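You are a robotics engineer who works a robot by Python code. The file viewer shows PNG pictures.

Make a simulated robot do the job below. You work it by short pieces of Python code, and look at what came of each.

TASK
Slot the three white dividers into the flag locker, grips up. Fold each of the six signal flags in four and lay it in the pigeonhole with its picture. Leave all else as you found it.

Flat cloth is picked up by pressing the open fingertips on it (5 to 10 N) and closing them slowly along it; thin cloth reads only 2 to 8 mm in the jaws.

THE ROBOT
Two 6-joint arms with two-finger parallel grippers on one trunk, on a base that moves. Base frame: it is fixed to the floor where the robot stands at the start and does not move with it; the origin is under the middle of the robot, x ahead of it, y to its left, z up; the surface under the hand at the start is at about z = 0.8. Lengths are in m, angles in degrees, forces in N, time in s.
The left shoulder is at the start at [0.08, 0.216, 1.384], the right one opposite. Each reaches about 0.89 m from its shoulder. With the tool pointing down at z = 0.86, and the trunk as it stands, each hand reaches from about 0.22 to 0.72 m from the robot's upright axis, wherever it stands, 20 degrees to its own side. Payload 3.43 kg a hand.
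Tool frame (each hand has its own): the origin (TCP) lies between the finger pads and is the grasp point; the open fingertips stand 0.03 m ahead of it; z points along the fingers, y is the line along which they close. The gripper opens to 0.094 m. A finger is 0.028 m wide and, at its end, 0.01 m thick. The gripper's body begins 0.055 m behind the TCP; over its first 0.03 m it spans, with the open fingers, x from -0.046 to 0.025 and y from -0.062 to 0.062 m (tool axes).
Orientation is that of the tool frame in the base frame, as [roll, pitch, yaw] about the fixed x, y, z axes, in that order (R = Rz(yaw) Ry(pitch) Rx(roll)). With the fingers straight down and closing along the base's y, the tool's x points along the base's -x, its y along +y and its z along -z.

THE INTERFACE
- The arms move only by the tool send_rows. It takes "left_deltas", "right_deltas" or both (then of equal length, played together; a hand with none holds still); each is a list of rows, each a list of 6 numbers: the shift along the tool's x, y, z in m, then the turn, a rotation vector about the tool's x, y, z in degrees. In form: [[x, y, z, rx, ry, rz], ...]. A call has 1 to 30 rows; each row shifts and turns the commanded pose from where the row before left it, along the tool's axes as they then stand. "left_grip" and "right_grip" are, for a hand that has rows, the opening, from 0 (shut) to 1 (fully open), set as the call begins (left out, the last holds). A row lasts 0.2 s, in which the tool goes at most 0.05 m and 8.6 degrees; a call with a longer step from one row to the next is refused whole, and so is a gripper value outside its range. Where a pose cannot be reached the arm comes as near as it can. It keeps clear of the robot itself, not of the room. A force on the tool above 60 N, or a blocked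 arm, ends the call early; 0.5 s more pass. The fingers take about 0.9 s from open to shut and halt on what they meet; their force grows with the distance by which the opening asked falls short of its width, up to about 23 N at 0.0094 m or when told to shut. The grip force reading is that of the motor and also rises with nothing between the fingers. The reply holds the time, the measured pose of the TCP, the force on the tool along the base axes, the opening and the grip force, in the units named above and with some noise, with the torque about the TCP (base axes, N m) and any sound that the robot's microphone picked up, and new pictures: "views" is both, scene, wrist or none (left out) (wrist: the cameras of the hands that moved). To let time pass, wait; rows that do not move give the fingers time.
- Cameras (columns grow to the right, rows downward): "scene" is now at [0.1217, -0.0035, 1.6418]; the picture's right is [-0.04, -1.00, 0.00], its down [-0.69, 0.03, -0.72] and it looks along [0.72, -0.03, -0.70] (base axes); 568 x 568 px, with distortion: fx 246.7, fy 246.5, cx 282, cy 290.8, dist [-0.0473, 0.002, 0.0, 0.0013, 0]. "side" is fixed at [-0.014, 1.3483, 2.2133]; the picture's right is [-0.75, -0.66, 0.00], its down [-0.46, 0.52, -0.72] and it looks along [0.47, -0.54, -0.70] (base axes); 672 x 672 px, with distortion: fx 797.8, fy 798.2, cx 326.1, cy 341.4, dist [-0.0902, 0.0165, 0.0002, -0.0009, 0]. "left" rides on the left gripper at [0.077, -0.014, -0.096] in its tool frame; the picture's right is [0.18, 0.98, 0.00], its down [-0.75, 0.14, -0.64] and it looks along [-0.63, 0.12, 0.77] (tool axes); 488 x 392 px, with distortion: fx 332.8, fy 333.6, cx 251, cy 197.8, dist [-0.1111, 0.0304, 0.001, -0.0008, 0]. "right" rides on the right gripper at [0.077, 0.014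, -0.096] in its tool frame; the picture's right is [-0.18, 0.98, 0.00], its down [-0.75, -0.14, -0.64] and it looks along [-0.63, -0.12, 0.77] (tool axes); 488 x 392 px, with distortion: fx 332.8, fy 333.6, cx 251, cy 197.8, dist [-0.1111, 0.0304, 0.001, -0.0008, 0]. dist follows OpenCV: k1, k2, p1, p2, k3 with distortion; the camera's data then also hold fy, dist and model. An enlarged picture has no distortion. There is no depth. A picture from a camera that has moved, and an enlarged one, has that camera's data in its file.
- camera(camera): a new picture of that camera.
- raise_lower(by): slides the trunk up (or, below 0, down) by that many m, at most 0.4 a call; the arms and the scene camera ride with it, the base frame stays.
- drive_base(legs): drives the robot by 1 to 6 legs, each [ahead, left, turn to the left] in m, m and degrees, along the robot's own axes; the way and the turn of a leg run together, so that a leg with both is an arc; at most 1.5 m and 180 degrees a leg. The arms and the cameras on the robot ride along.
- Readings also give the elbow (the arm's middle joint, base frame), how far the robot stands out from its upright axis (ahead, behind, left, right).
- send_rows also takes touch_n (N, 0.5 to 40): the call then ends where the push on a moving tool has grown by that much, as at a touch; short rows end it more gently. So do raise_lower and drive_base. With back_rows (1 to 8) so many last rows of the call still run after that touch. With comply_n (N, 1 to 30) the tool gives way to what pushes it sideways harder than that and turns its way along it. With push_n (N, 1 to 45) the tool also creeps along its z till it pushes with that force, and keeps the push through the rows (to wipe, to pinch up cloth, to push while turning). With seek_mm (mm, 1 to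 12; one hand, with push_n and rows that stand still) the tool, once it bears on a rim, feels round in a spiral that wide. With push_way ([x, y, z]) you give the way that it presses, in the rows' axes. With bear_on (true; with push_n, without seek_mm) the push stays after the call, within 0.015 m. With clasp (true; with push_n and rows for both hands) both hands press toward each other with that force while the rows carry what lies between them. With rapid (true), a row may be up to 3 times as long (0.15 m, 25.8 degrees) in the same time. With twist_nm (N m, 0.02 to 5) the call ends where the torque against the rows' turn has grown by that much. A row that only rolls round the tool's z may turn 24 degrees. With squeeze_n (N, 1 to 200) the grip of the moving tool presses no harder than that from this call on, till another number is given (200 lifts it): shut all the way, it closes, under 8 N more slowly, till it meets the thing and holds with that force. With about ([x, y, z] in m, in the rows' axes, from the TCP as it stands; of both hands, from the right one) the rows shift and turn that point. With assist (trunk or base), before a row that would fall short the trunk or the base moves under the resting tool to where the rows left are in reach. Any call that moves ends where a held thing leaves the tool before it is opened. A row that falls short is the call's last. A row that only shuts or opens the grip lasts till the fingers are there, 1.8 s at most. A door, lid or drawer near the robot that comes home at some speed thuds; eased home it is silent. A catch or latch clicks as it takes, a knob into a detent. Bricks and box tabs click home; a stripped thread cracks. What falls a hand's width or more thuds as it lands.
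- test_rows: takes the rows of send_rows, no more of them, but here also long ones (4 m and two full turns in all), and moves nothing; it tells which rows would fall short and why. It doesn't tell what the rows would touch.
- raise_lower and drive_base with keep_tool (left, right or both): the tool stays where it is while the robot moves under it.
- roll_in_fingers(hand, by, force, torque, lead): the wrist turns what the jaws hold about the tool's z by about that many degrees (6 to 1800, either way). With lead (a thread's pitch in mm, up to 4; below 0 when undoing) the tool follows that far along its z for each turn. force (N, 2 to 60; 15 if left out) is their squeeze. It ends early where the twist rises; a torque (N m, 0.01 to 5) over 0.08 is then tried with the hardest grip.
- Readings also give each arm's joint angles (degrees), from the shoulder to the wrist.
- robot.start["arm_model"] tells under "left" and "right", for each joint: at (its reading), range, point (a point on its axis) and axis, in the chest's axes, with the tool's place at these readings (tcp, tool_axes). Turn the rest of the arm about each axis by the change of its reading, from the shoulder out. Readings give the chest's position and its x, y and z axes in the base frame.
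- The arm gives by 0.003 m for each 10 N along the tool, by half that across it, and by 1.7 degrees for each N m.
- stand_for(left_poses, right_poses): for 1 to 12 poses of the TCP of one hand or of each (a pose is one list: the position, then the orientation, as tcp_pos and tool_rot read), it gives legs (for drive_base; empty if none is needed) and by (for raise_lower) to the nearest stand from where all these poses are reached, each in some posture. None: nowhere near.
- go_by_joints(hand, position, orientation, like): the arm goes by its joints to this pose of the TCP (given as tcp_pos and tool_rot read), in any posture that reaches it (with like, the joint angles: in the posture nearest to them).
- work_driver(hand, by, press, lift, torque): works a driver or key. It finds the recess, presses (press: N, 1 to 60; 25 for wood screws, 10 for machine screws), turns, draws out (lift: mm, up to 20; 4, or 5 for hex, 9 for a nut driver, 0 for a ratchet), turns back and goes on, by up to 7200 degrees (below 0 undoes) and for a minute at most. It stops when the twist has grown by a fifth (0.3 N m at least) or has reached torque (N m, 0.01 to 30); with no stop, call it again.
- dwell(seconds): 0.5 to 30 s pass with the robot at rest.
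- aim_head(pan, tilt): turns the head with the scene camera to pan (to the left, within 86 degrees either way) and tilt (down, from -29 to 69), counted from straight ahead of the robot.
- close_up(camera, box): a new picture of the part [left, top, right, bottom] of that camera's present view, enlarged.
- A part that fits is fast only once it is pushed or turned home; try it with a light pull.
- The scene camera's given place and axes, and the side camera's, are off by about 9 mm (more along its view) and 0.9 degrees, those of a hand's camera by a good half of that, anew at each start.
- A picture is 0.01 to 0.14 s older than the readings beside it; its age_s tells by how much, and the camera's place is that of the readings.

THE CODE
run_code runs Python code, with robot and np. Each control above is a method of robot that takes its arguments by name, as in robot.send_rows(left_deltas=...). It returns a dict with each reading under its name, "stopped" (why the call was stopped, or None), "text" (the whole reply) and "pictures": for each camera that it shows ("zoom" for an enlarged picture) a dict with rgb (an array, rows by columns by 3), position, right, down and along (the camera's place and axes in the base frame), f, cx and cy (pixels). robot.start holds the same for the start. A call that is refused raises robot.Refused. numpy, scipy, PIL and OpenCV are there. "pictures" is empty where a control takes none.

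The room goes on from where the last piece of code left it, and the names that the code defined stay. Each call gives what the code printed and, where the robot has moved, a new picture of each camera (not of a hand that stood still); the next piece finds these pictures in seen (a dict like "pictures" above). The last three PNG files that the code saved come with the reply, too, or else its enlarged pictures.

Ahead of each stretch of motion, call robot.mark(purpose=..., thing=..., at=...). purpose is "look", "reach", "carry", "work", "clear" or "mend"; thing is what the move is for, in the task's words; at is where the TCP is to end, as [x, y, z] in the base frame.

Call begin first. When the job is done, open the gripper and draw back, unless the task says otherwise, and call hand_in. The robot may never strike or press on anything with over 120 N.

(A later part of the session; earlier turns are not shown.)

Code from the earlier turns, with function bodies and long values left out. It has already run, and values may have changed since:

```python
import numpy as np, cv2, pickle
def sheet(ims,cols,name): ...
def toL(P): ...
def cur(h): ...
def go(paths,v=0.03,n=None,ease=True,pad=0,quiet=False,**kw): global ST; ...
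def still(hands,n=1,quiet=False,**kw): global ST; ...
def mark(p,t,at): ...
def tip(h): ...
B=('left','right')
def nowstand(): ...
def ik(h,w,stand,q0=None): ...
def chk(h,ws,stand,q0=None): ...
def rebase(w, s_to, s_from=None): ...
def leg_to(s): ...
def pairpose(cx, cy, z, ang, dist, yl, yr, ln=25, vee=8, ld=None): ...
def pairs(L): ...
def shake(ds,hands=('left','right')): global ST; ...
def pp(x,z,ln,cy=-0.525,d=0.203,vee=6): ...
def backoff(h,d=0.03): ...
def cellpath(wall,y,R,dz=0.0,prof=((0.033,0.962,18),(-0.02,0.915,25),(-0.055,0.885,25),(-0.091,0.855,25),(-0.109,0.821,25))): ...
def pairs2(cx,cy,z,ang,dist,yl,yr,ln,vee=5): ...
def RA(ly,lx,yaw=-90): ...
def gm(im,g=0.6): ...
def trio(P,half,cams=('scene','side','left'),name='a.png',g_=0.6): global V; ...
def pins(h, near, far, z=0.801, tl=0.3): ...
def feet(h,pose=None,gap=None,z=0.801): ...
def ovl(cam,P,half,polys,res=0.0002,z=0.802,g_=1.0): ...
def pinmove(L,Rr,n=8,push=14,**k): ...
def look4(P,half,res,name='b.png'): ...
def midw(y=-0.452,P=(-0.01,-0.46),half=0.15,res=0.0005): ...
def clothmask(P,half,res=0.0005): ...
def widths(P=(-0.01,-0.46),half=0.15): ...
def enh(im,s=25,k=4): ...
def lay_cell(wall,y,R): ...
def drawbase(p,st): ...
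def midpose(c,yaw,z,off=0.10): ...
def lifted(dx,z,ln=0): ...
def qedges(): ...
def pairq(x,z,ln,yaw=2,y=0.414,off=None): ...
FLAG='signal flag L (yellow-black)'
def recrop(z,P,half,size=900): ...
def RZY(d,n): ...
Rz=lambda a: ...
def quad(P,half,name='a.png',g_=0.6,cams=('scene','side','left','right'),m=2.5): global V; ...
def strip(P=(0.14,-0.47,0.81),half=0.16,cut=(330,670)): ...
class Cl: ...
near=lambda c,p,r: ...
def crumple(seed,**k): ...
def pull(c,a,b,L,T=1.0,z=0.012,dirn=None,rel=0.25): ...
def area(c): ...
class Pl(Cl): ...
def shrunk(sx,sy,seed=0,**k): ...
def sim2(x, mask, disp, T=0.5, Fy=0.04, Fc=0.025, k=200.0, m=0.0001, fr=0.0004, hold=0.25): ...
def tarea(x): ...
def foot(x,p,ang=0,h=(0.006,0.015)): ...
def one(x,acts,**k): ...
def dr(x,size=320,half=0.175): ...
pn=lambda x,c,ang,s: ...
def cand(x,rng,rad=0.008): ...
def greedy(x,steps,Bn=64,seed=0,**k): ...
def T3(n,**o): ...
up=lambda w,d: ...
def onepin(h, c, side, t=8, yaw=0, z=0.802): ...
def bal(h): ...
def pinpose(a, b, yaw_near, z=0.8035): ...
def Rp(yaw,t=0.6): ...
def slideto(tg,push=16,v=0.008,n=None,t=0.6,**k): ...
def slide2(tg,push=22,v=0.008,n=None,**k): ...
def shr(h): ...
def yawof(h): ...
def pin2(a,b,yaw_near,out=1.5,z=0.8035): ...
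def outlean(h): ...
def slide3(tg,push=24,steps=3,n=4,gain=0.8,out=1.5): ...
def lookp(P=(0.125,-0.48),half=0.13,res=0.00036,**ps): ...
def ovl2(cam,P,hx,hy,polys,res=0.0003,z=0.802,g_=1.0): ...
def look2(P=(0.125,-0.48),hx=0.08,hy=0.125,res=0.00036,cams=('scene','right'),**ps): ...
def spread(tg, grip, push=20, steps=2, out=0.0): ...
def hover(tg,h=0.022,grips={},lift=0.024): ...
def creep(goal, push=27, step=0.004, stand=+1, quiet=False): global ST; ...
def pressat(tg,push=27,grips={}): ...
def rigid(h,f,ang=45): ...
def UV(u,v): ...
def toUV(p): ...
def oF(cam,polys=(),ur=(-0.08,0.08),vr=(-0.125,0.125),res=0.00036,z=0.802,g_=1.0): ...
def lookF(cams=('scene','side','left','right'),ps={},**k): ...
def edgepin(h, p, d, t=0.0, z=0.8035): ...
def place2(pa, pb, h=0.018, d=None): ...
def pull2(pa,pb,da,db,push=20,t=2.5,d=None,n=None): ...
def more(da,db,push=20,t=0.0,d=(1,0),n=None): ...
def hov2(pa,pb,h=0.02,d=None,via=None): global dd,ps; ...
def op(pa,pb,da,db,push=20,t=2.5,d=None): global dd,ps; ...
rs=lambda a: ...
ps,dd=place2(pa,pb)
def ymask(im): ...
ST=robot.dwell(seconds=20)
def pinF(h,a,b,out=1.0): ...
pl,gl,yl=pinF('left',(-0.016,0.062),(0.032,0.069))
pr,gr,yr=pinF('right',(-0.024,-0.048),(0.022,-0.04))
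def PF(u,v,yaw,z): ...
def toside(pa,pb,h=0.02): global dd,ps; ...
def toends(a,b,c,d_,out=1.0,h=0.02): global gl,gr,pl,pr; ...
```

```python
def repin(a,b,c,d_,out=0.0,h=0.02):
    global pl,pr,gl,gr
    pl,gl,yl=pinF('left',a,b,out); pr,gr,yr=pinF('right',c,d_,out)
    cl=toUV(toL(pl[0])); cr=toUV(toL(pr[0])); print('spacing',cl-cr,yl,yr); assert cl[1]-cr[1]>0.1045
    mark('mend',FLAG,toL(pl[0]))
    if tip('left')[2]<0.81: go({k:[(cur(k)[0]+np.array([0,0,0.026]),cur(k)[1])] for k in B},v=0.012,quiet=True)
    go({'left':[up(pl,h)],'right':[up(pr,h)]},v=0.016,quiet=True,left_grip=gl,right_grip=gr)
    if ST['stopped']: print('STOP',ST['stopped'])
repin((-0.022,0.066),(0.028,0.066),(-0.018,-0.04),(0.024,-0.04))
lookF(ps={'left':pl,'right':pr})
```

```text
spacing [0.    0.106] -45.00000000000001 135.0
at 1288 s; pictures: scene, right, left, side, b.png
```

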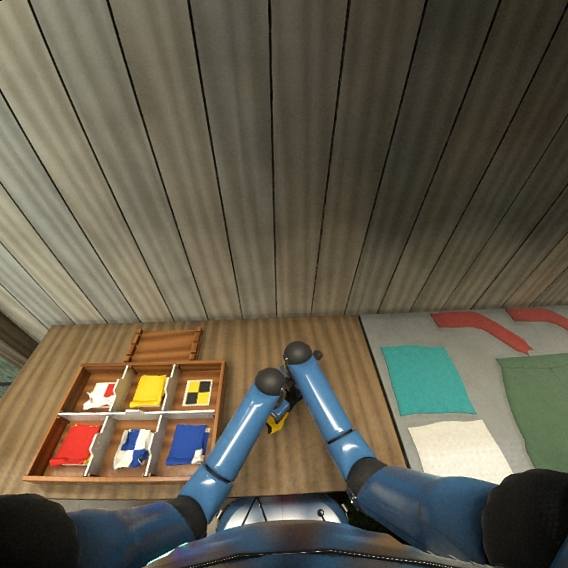

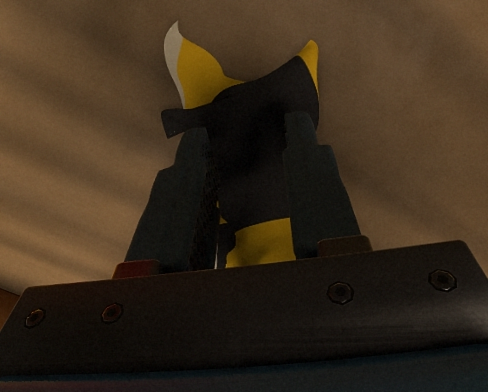

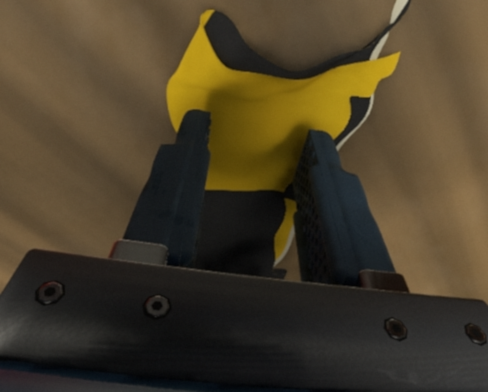

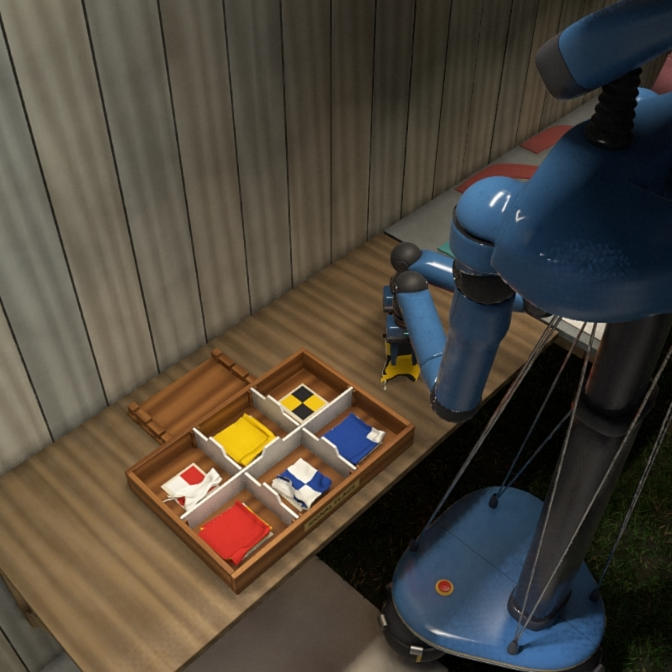

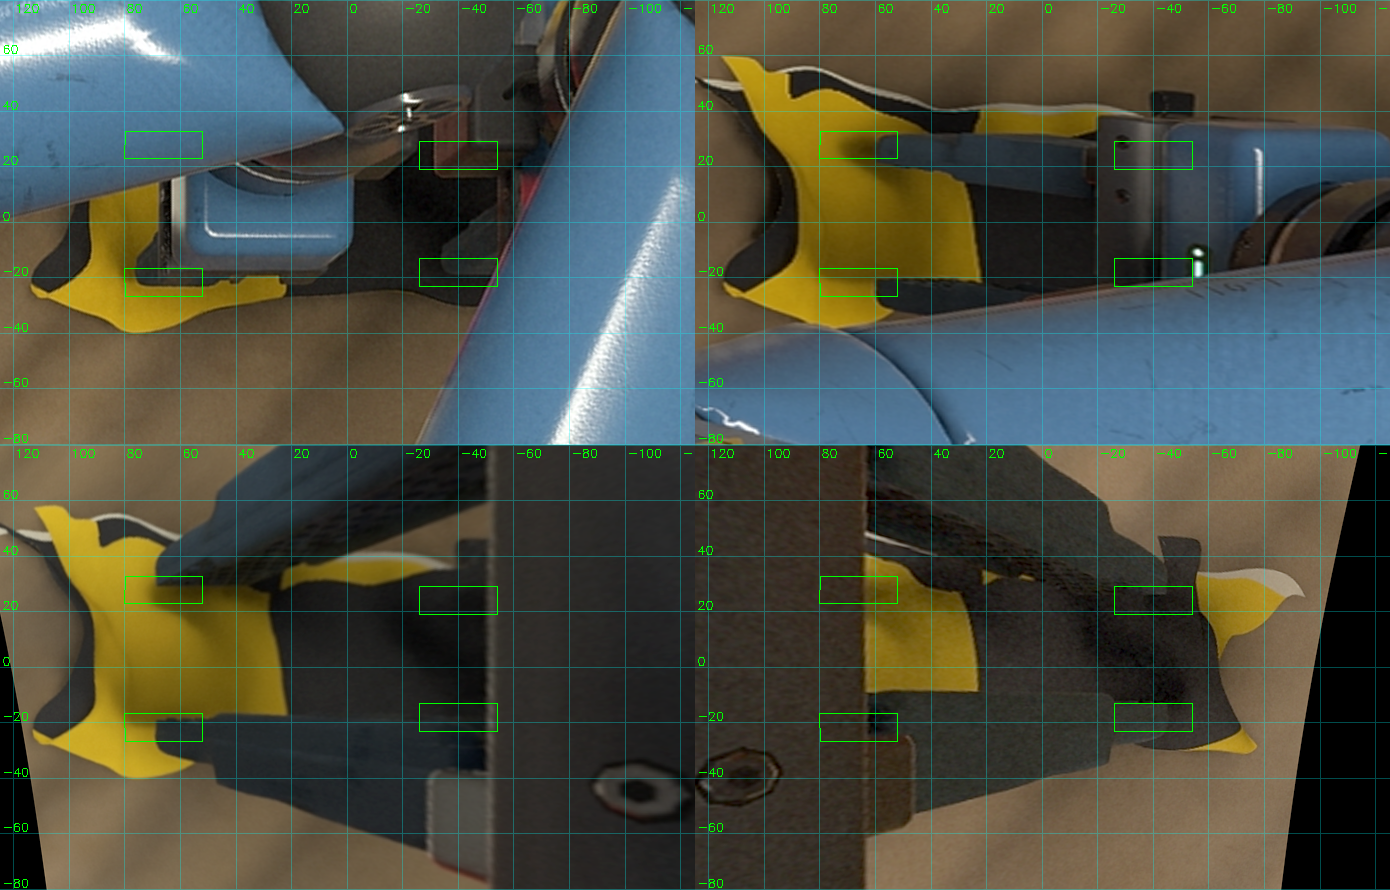

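```python
pl,gl,yl=pinF('left',(-0.024,0.068),(0.03,0.068),0.0); pr,gr,yr=pinF('right',(-0.018,-0.038),(0.026,-0.038),0.5)
mark('mend',FLAG,toL(pl[0]))
go({'left':[up(pl,0.01),pl],'right':[up(pr,0.01),pr]},v=0.012,quiet=True,left_grip=gl,right_grip=gr)
still(B,4,push_n=24,quiet=True); bal('left'); bal('right')
slide3({'left':(*UV(0.003,0.046),-45,0.76),'right':(*UV(0.004,-0.078),135,0.68)},push=24,steps=4,n=3,out=0.4,gain=0.4)
lookF()
```

```text
left F [ 0.9  8.  23.5] load share to the far/left finger -1.22 tilt 0.10 tip [-0.0054 -0.4256  0.801 ] gap 0.0434
right F [ 2.  -4.1 25.3] load share to the far/left finger -0.76 tilt 0.20 tip [ 0.0702 -0.4991  0.8012] gap 0.0322
left F [-2.6  7.7 24.9] load share to the far/left finger -0.62 tilt -0.00 tip [-0.0036 -0.4279  0.801 ] gap 0.0478
   out 0.1
right F [-4.8  5.6 22.6] load share to the far/left finger -0.48 tilt 0.20 tip [ 0.0737 -0.502   0.8012] gap 0.0384
   out 0.2
left F [-3.4  0.5 21.7] load share to the far/left finger 0.08 tilt -0.10 tip [ 0.0033 -0.4351  0.801 ] gap 0.0564
   out 0.1
right F [-5.6 11.8 22.7] load share to the far/left finger -0.74 tilt 0.20 tip [ 0.0844 -0.512   0.8012] gap 0.0468
   out 0.2
left F [-1.1 -1.9 23.4] load share to the far/left finger 0.14 tilt -0.10 tip [ 0.0062 -0.4379  0.801 ] gap 0.0624
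   out 0.0
right F [-6.9 13.8 22.4] load share to the far/left finger -0.51 tilt 0.10 tip [ 0.0902 -0.5204  0.8012] gap 0.0538
   out 0.3
left F [-3.6 -2.7 23.2] load share to the far/left finger 0.71 tilt 0.80 tip [ 0.0095 -0.4397  0.8004] gap 0.0708
   out 0.4
right F [-8.3 10.3 22.1] load share to the far/left finger 0.13 tilt 0.20 tip [ 0.0981 -0.5277  0.8011] gap 0.0632
   out 0.2
at 1295 s; pictures: scene, right, left, side, b.png
```

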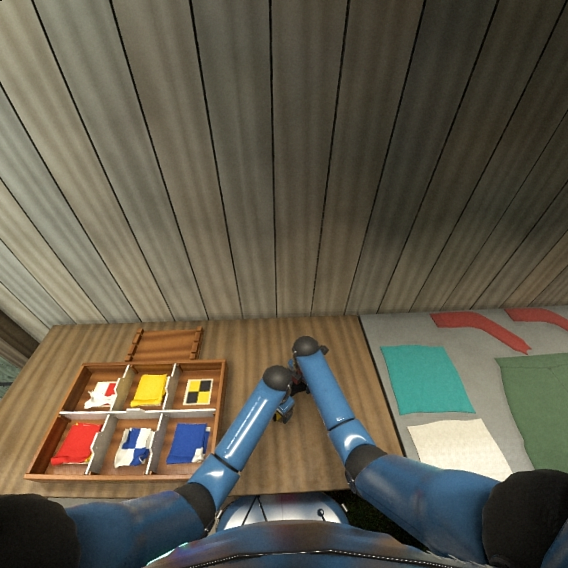

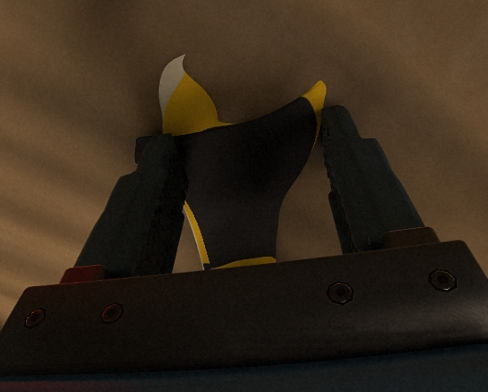

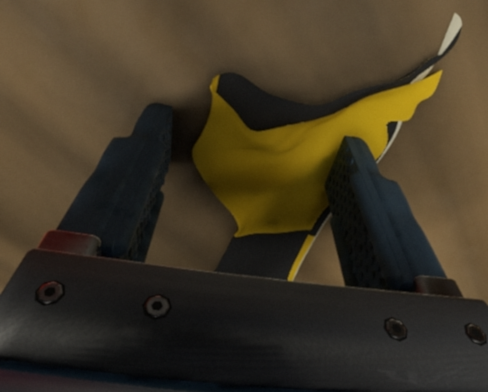

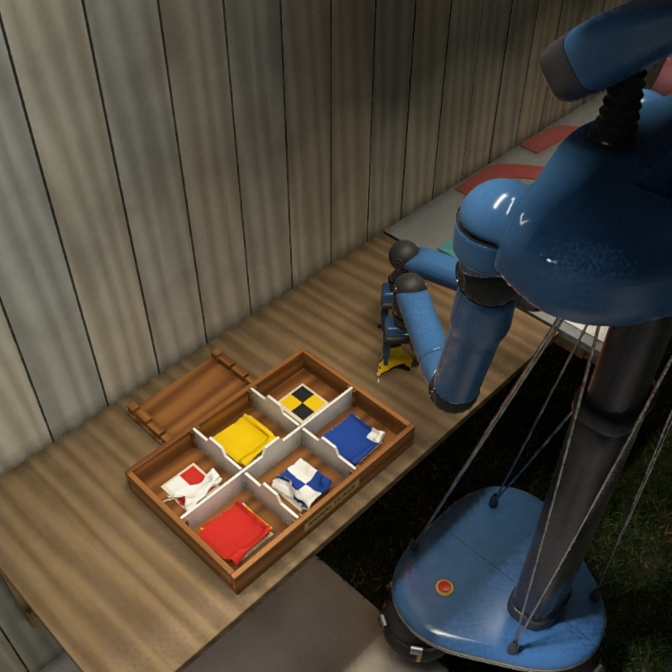

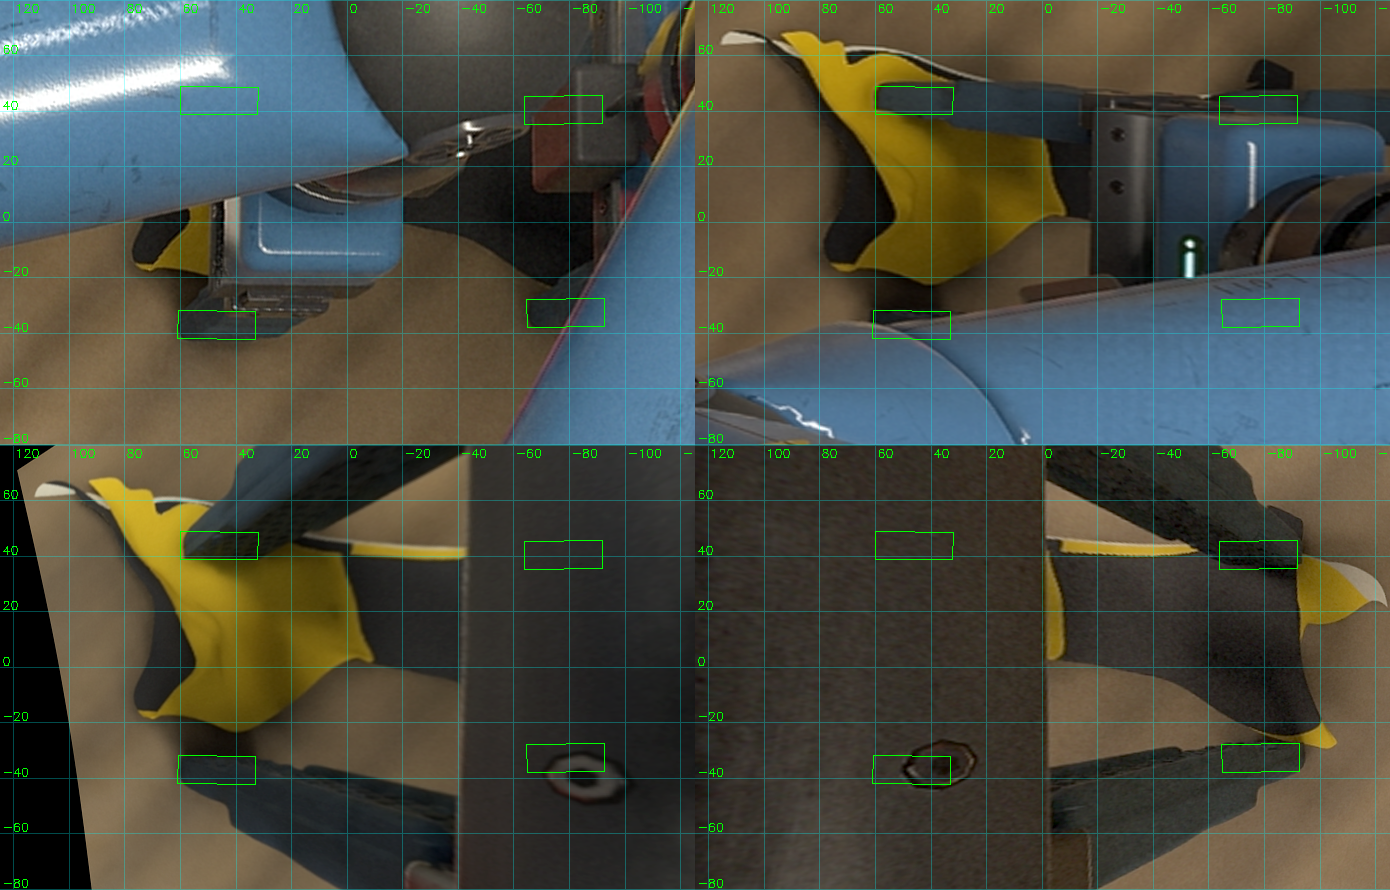

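```python
toside((0.036,-0.022),(0.002,-0.022))
lookF(ps=ps)
```

```text
at 1300 s; pictures: scene, right, left, side, b.png
```

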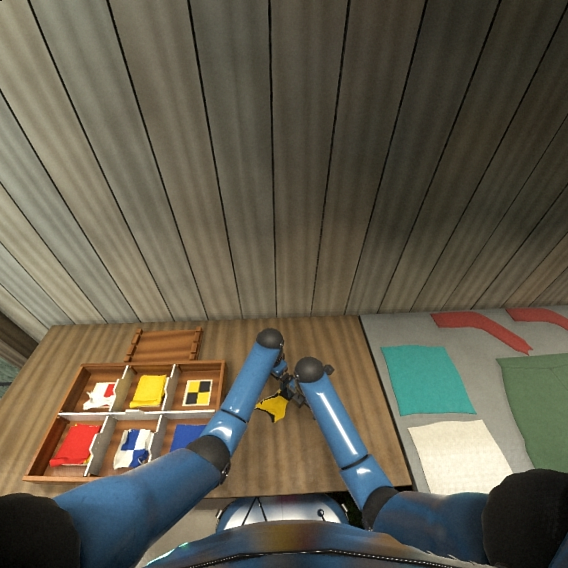

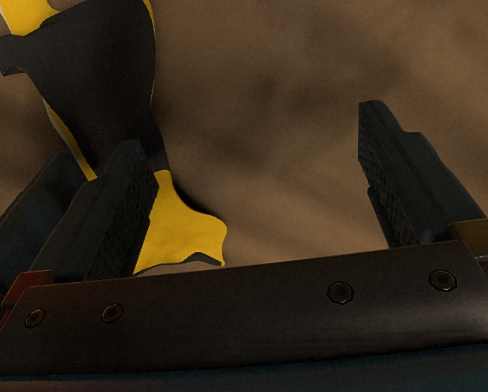

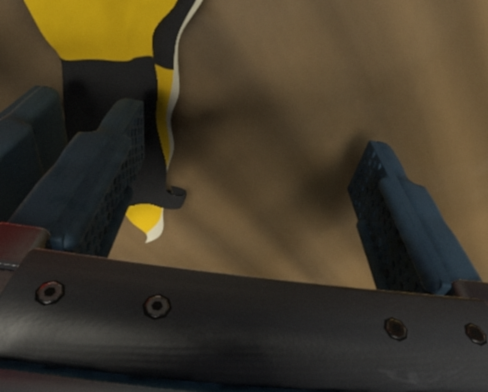

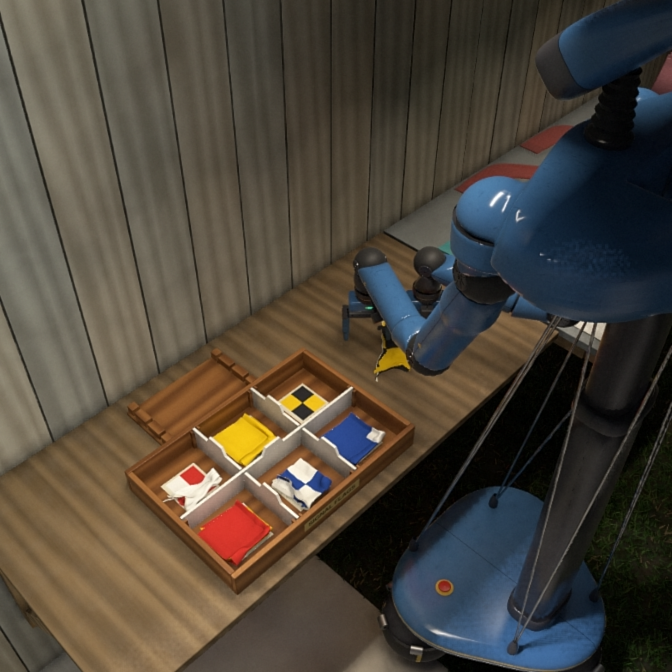

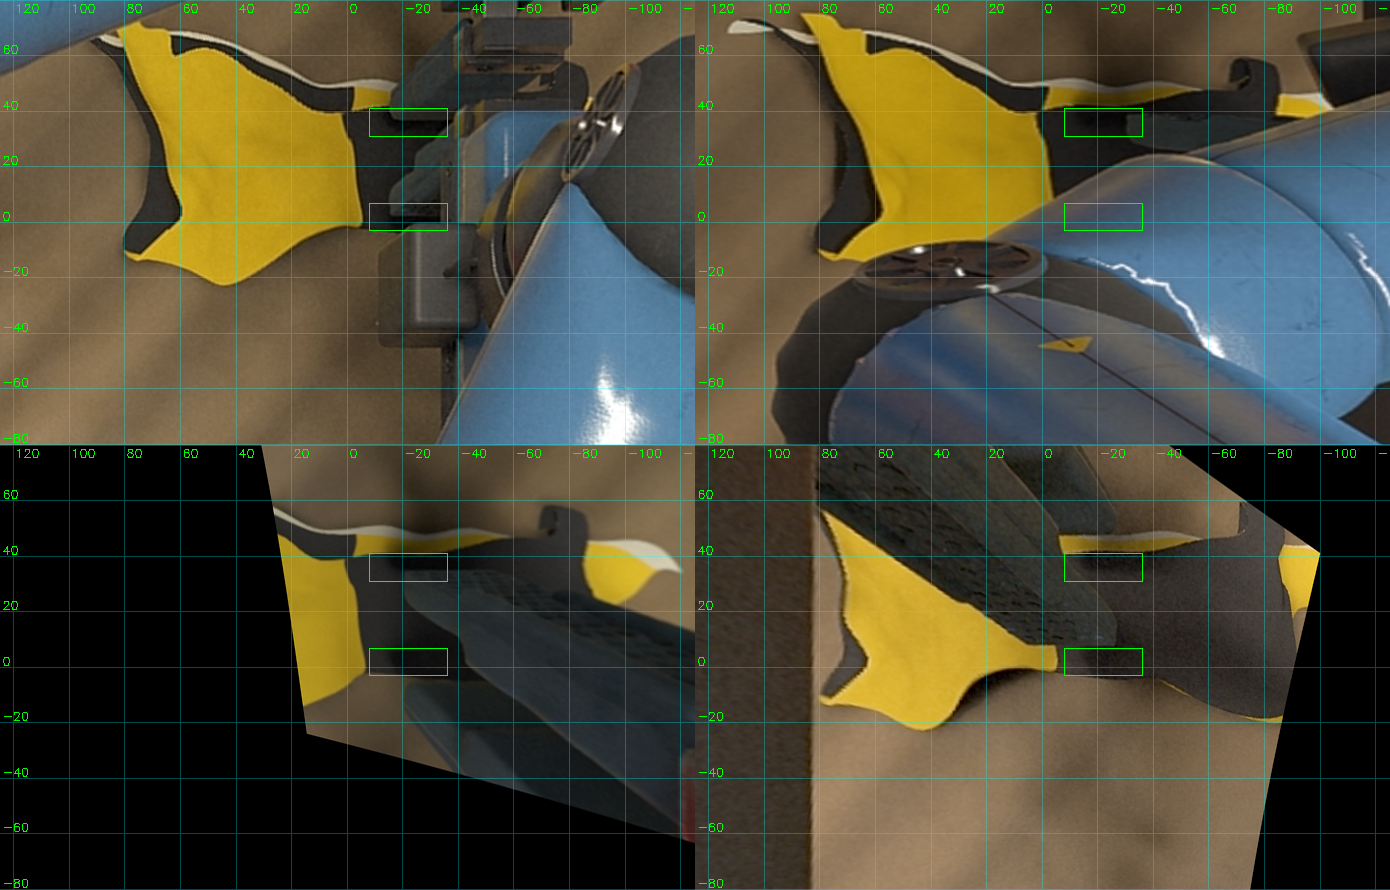

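```python
ps,dd=place2((0.037,-0.016),(0.003,-0.016)); mark('mend',FLAG,toL(ps['left'][0]))
go({h:[up(w,0.012),w] for h,w in ps.items()},v=0.012,quiet=True)
still(B,4,push_n=20,quiet=True)
more(0.008,0.033,20,2.5,dd,n=30)
lookF()
```

```text
left F [-6.3 -3.1 19.5] load share to the far/left finger -1.29 tilt 0.20 tip [ 0.1166 -0.4222  0.8012] gap 0.094
right F [ 8.5  7.  18.4] load share to the far/left finger 0.41 tilt 0.60 tip [-0.002  -0.5392  0.8006] gap 0.094
pins [array([ 0.0395, -0.0168]), array([-0.0231, -0.0157])] None
at 1309 s; pictures: scene, right, left, side, b.png
```

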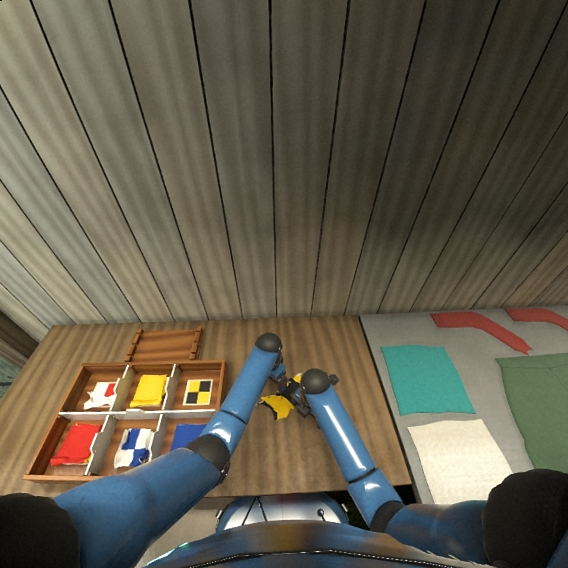

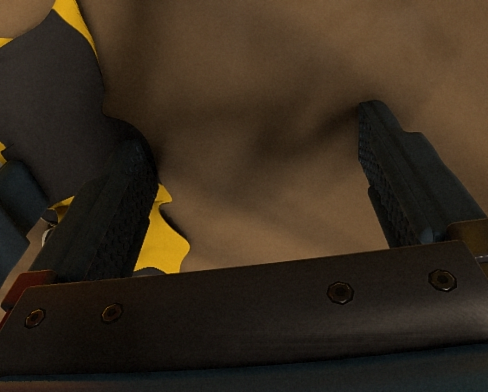

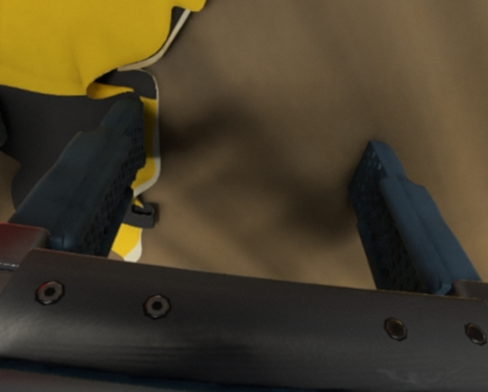

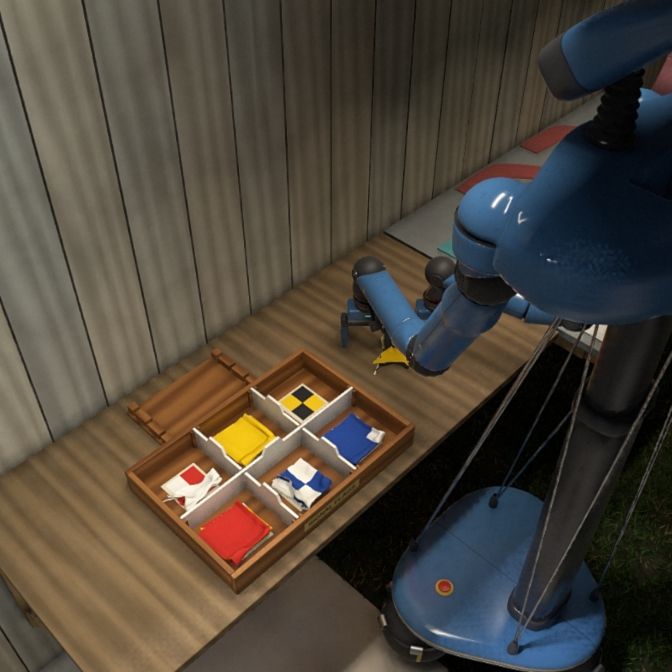

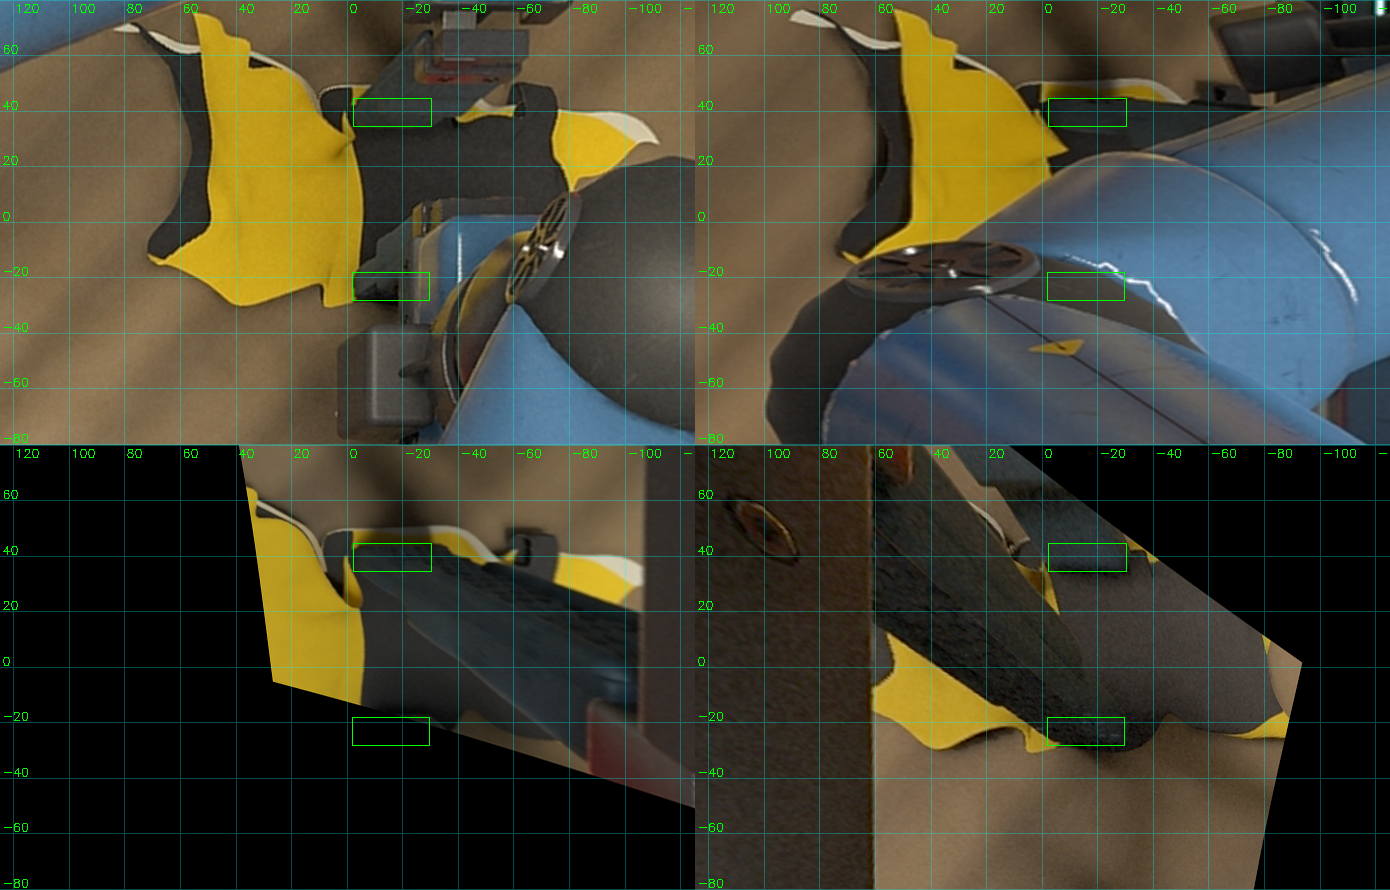

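```python
toends((-0.02,0.052),(0.058,0.052),(-0.018,-0.078),(0.036,-0.078),out=0.5)
lookF(ps={'left':pl,'right':pr},ur=(-0.07,0.09))
```

```text
spacing [0.01   0.1295] -44.99999999999998 135.00000000000003
at 1314 s; pictures: scene, right, left, side, b.png
```

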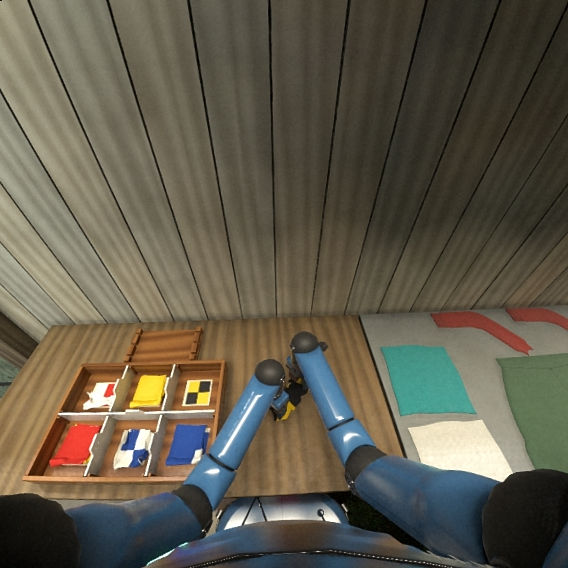

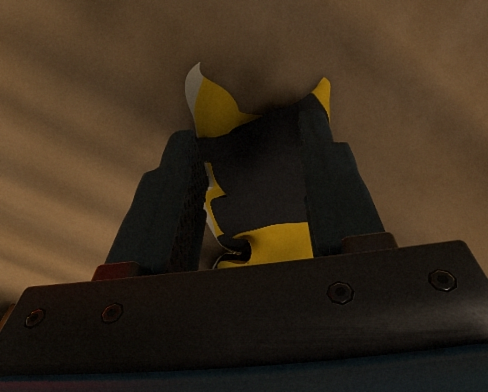

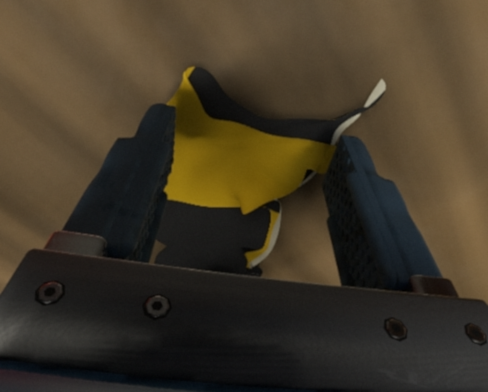

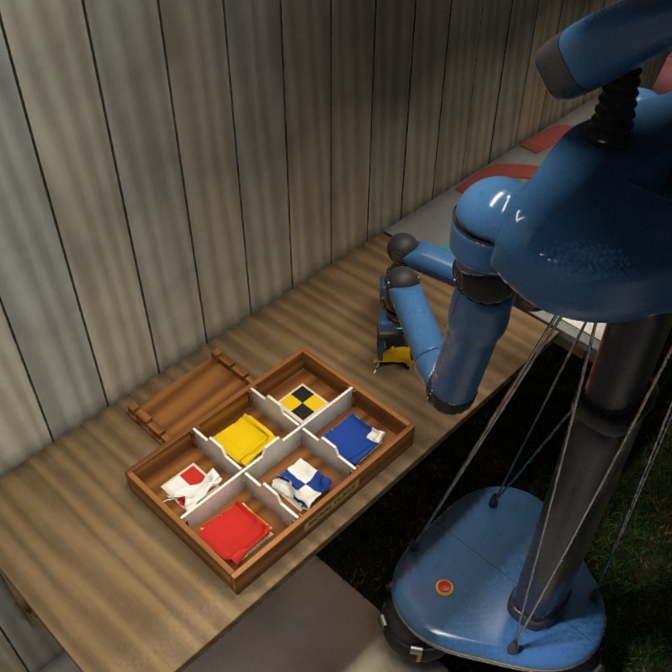

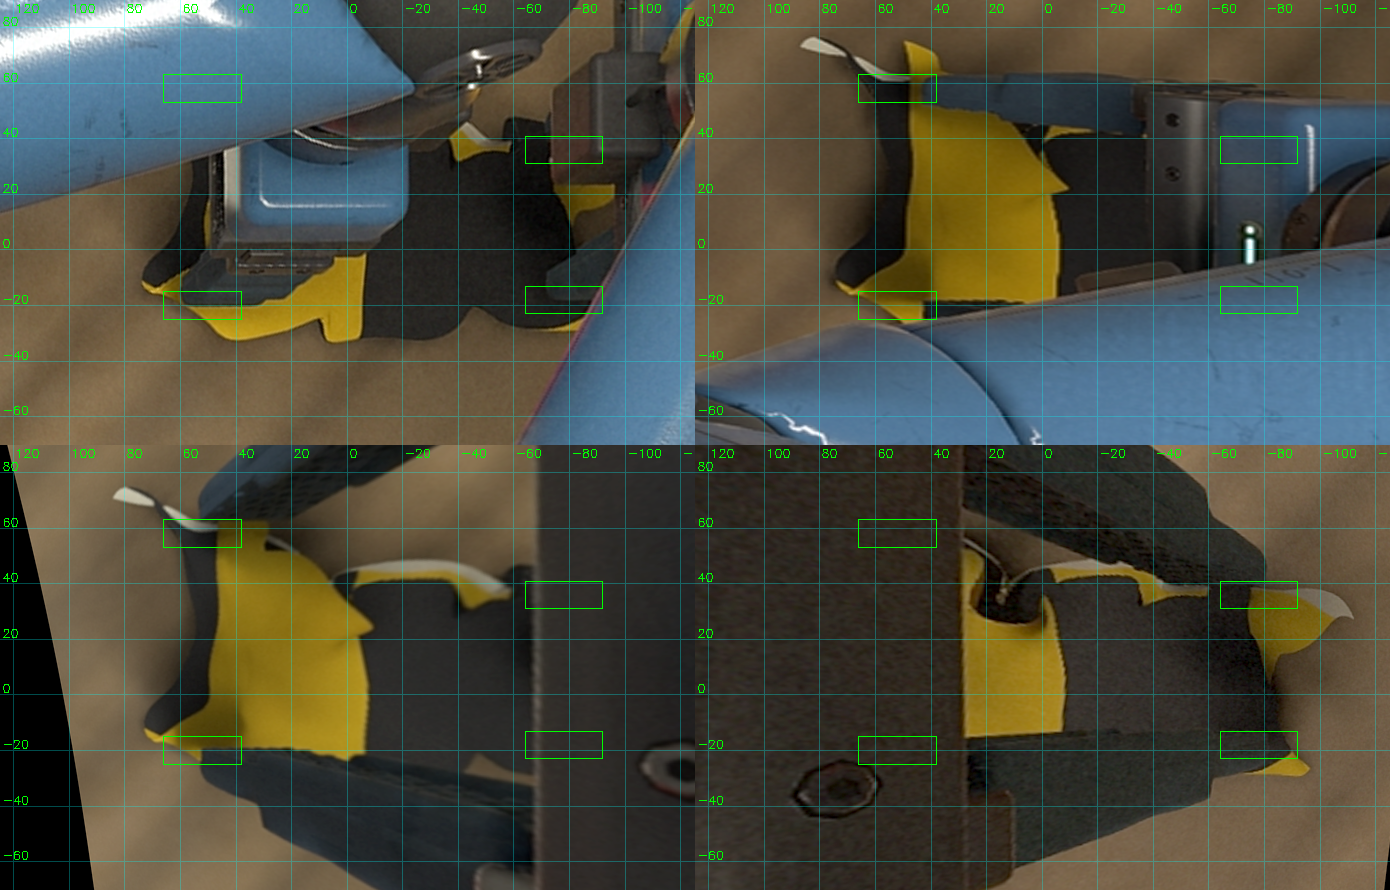

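```python
pl,gl,yl=pinF('left',(-0.018,0.046),(0.046,0.043),1.0); pr,gr,yr=pinF('right',(-0.014,-0.07),(0.027,-0.068),1.0)
mark('mend',FLAG,toL(pl[0]))
go({'left':[up(pl,0.012),pl],'right':[up(pr,0.012),pr]},v=0.012,quiet=True,left_grip=gl,right_grip=gr)
still(B,4,push_n=22,quiet=True); bal('left'); bal('right')
slide3({'left':(*UV(0.008,0.076),-45,0.72),'right':(*UV(0.005,-0.092),135,0.52)},push=22,steps=3,n=4,out=1.0,gain=0.4)
lookF()
```

```text
left F [ 0.9  4.7 22.4] load share to the far/left finger -0.56 tilt 0.10 tip [ 0.0186 -0.4341  0.801 ] gap 0.054
right F [-0.5 -3.9 23.8] load share to the far/left finger -0.70 tilt 0.10 tip [ 0.0937 -0.5196  0.8013] gap 0.031
left F [ 4.7 -2.8 21. ] load share to the far/left finger 0.08 tilt -0.00 tip [ 0.0129 -0.4307  0.801 ] gap 0.058
   out 0.5
right F [-3.2  6.1 21.4] load share to the far/left finger -1.07 tilt 0.20 tip [ 0.0981 -0.522   0.8013] gap 0.0356
   out 0.6
left F [10.3 -6.1 21.9] load share to the far/left finger -0.29 tilt 0.00 tip [ 0.0026 -0.4233  0.801 ] gap 0.0608
   out 0.4
right F [-6.1 10.1 21.5] load share to the far/left finger -0.35 tilt -0.00 tip [ 0.103  -0.5296  0.8013] gap 0.0416
   out 0.7
left F [10.5 -9.1 19.5] load share to the far/left finger 0.31 tilt -0.00 tip [-0.0076 -0.4161  0.801 ] gap 0.0668
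   out 0.4
right F [-9.2 11.5 23.3] load share to the far/left finger -0.14 tilt 0.00 tip [ 0.1063 -0.5357  0.8013] gap 0.0472
   out 0.6
at 1320 s; pictures: scene, right, left, side, b.png
```

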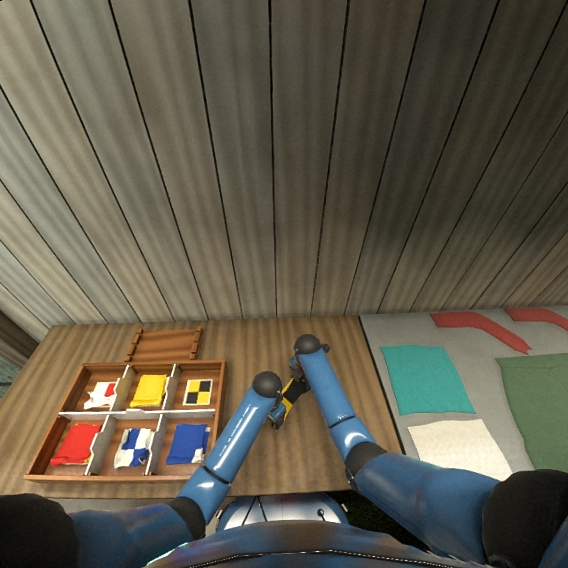

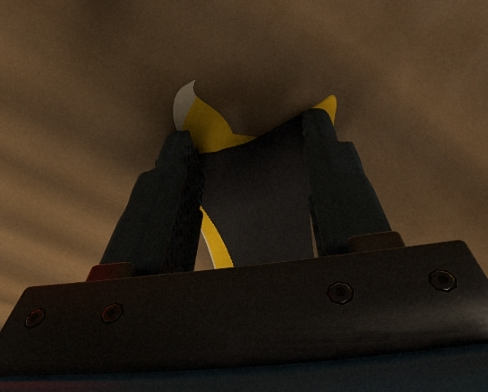

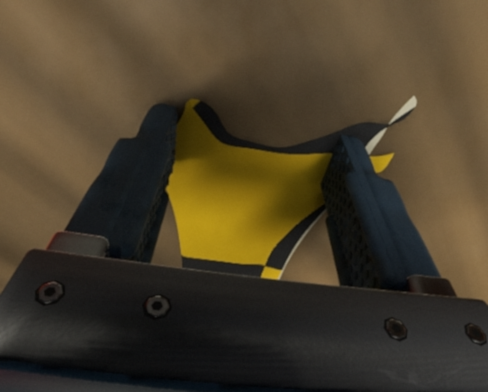

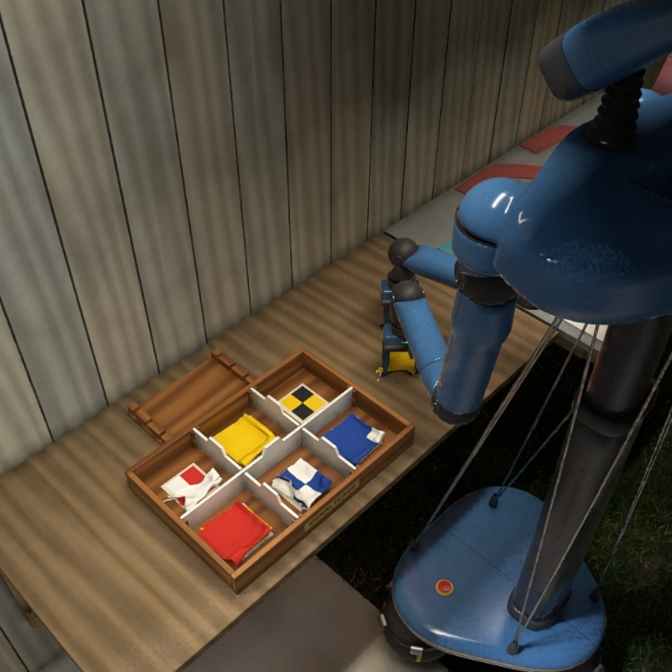

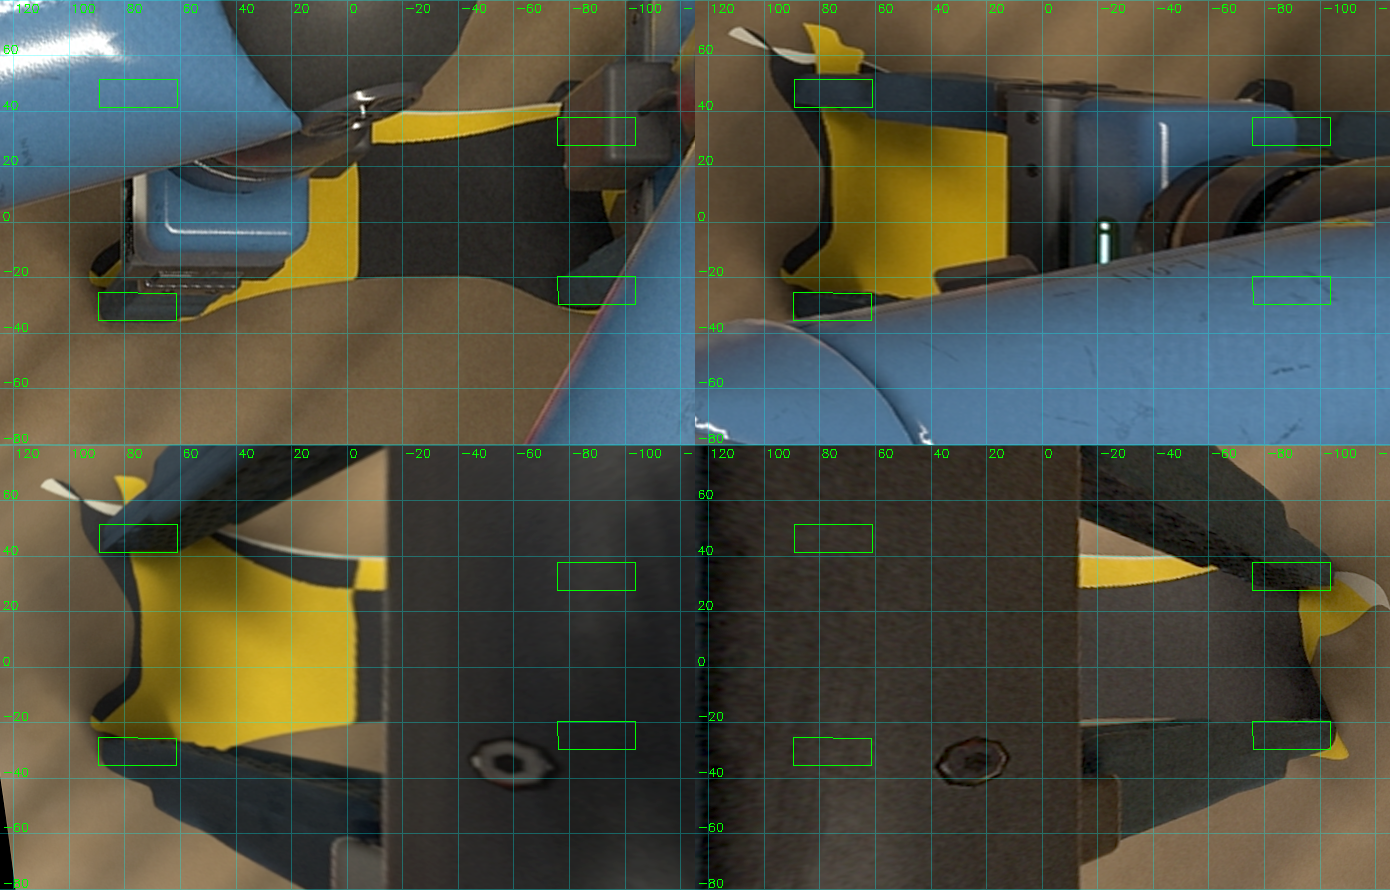

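```python
a1=[oF(c,vr=vr,res=0.0003,g_=0.7) for c,vr in(('left',(-0.02,0.125)),('right',(-0.135,0.01)))]
ST=robot.dwell(seconds=30)
a2=[oF(c,vr=vr,res=0.0003,g_=0.7) for c,vr in(('left',(-0.02,0.125)),('right',(-0.135,0.01)))]
sheet(a1+a2,2,'b.png'); bal('left'); bal('right')
```

```text
left F [10.  -9.5 19.5] load share to the far/left finger 0.43 tilt 0.00 tip [-0.0076 -0.4161  0.801 ] gap 0.0668
right F [-9.6 11.  23.2] load share to the far/left finger -0.12 tilt 0.00 tip [ 0.1063 -0.5358  0.8013] gap 0.047
at 1350 s; pictures: scene, side, b.png
```

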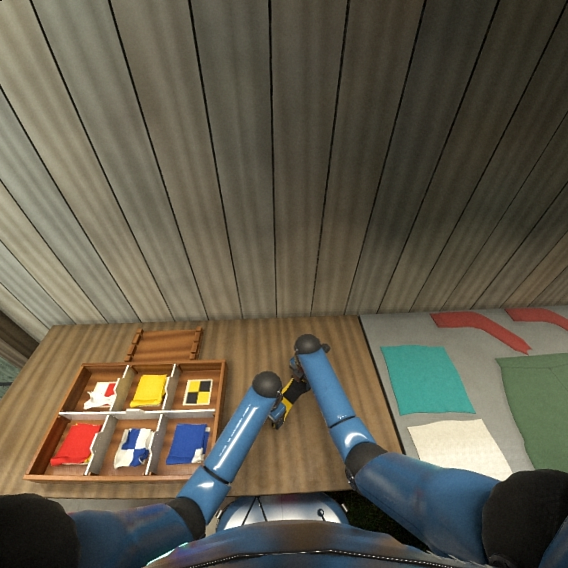

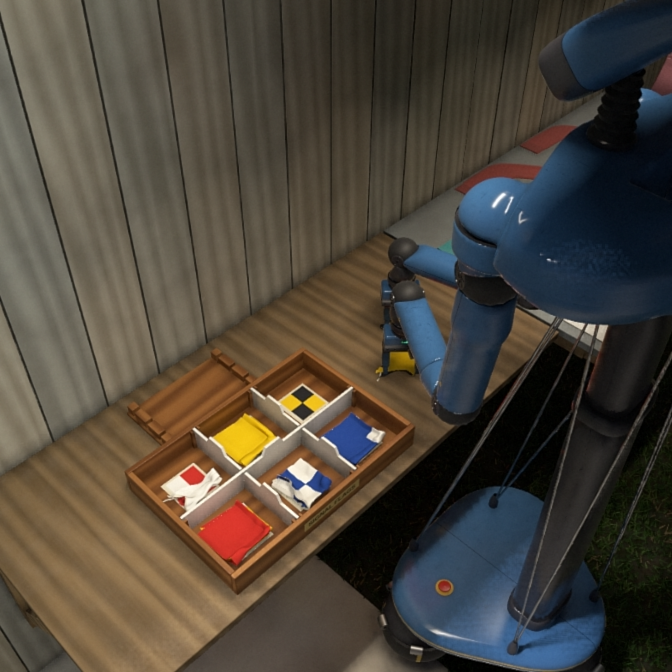

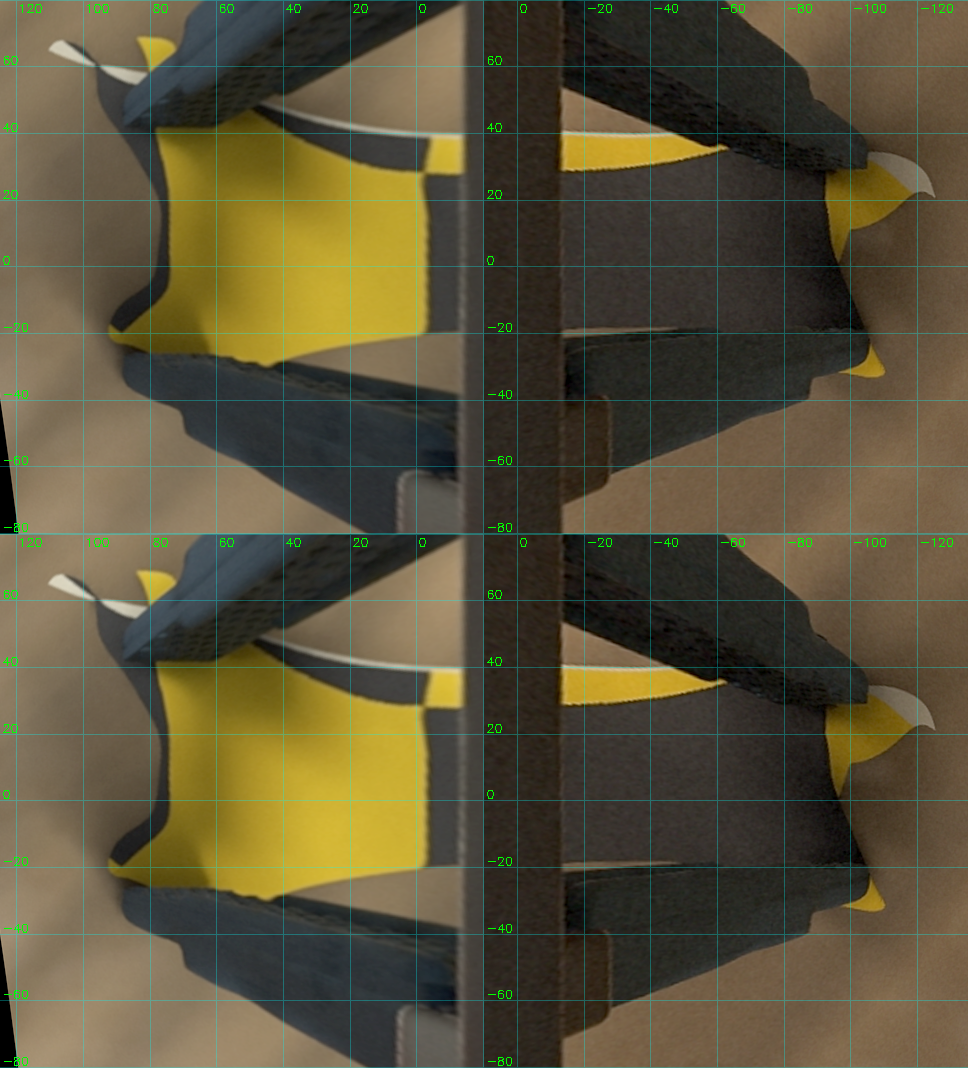

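```python
mark('mend',FLAG,toL(cur('left')[0]))
for g in((0.52,0.38),(0.36,0.27),(0.2,0.16)):
    still(B,2,push_n=20,quiet=True,left_grip=g[0],right_grip=g[1])
bal('left'); bal('right')
lookF()
```

```text
left F [ 6.3 -4.3 18.3] load share to the far/left finger 0.63 tilt 0.00 tip [-0.0094 -0.4142  0.8011] gap 0.0184
right F [-3.5  6.7 20.3] load share to the far/left finger -0.09 tilt -0.00 tip [ 0.1094 -0.5376  0.8014] gap 0.0152
at 1354 s; pictures: scene, right, left, side, b.png
```

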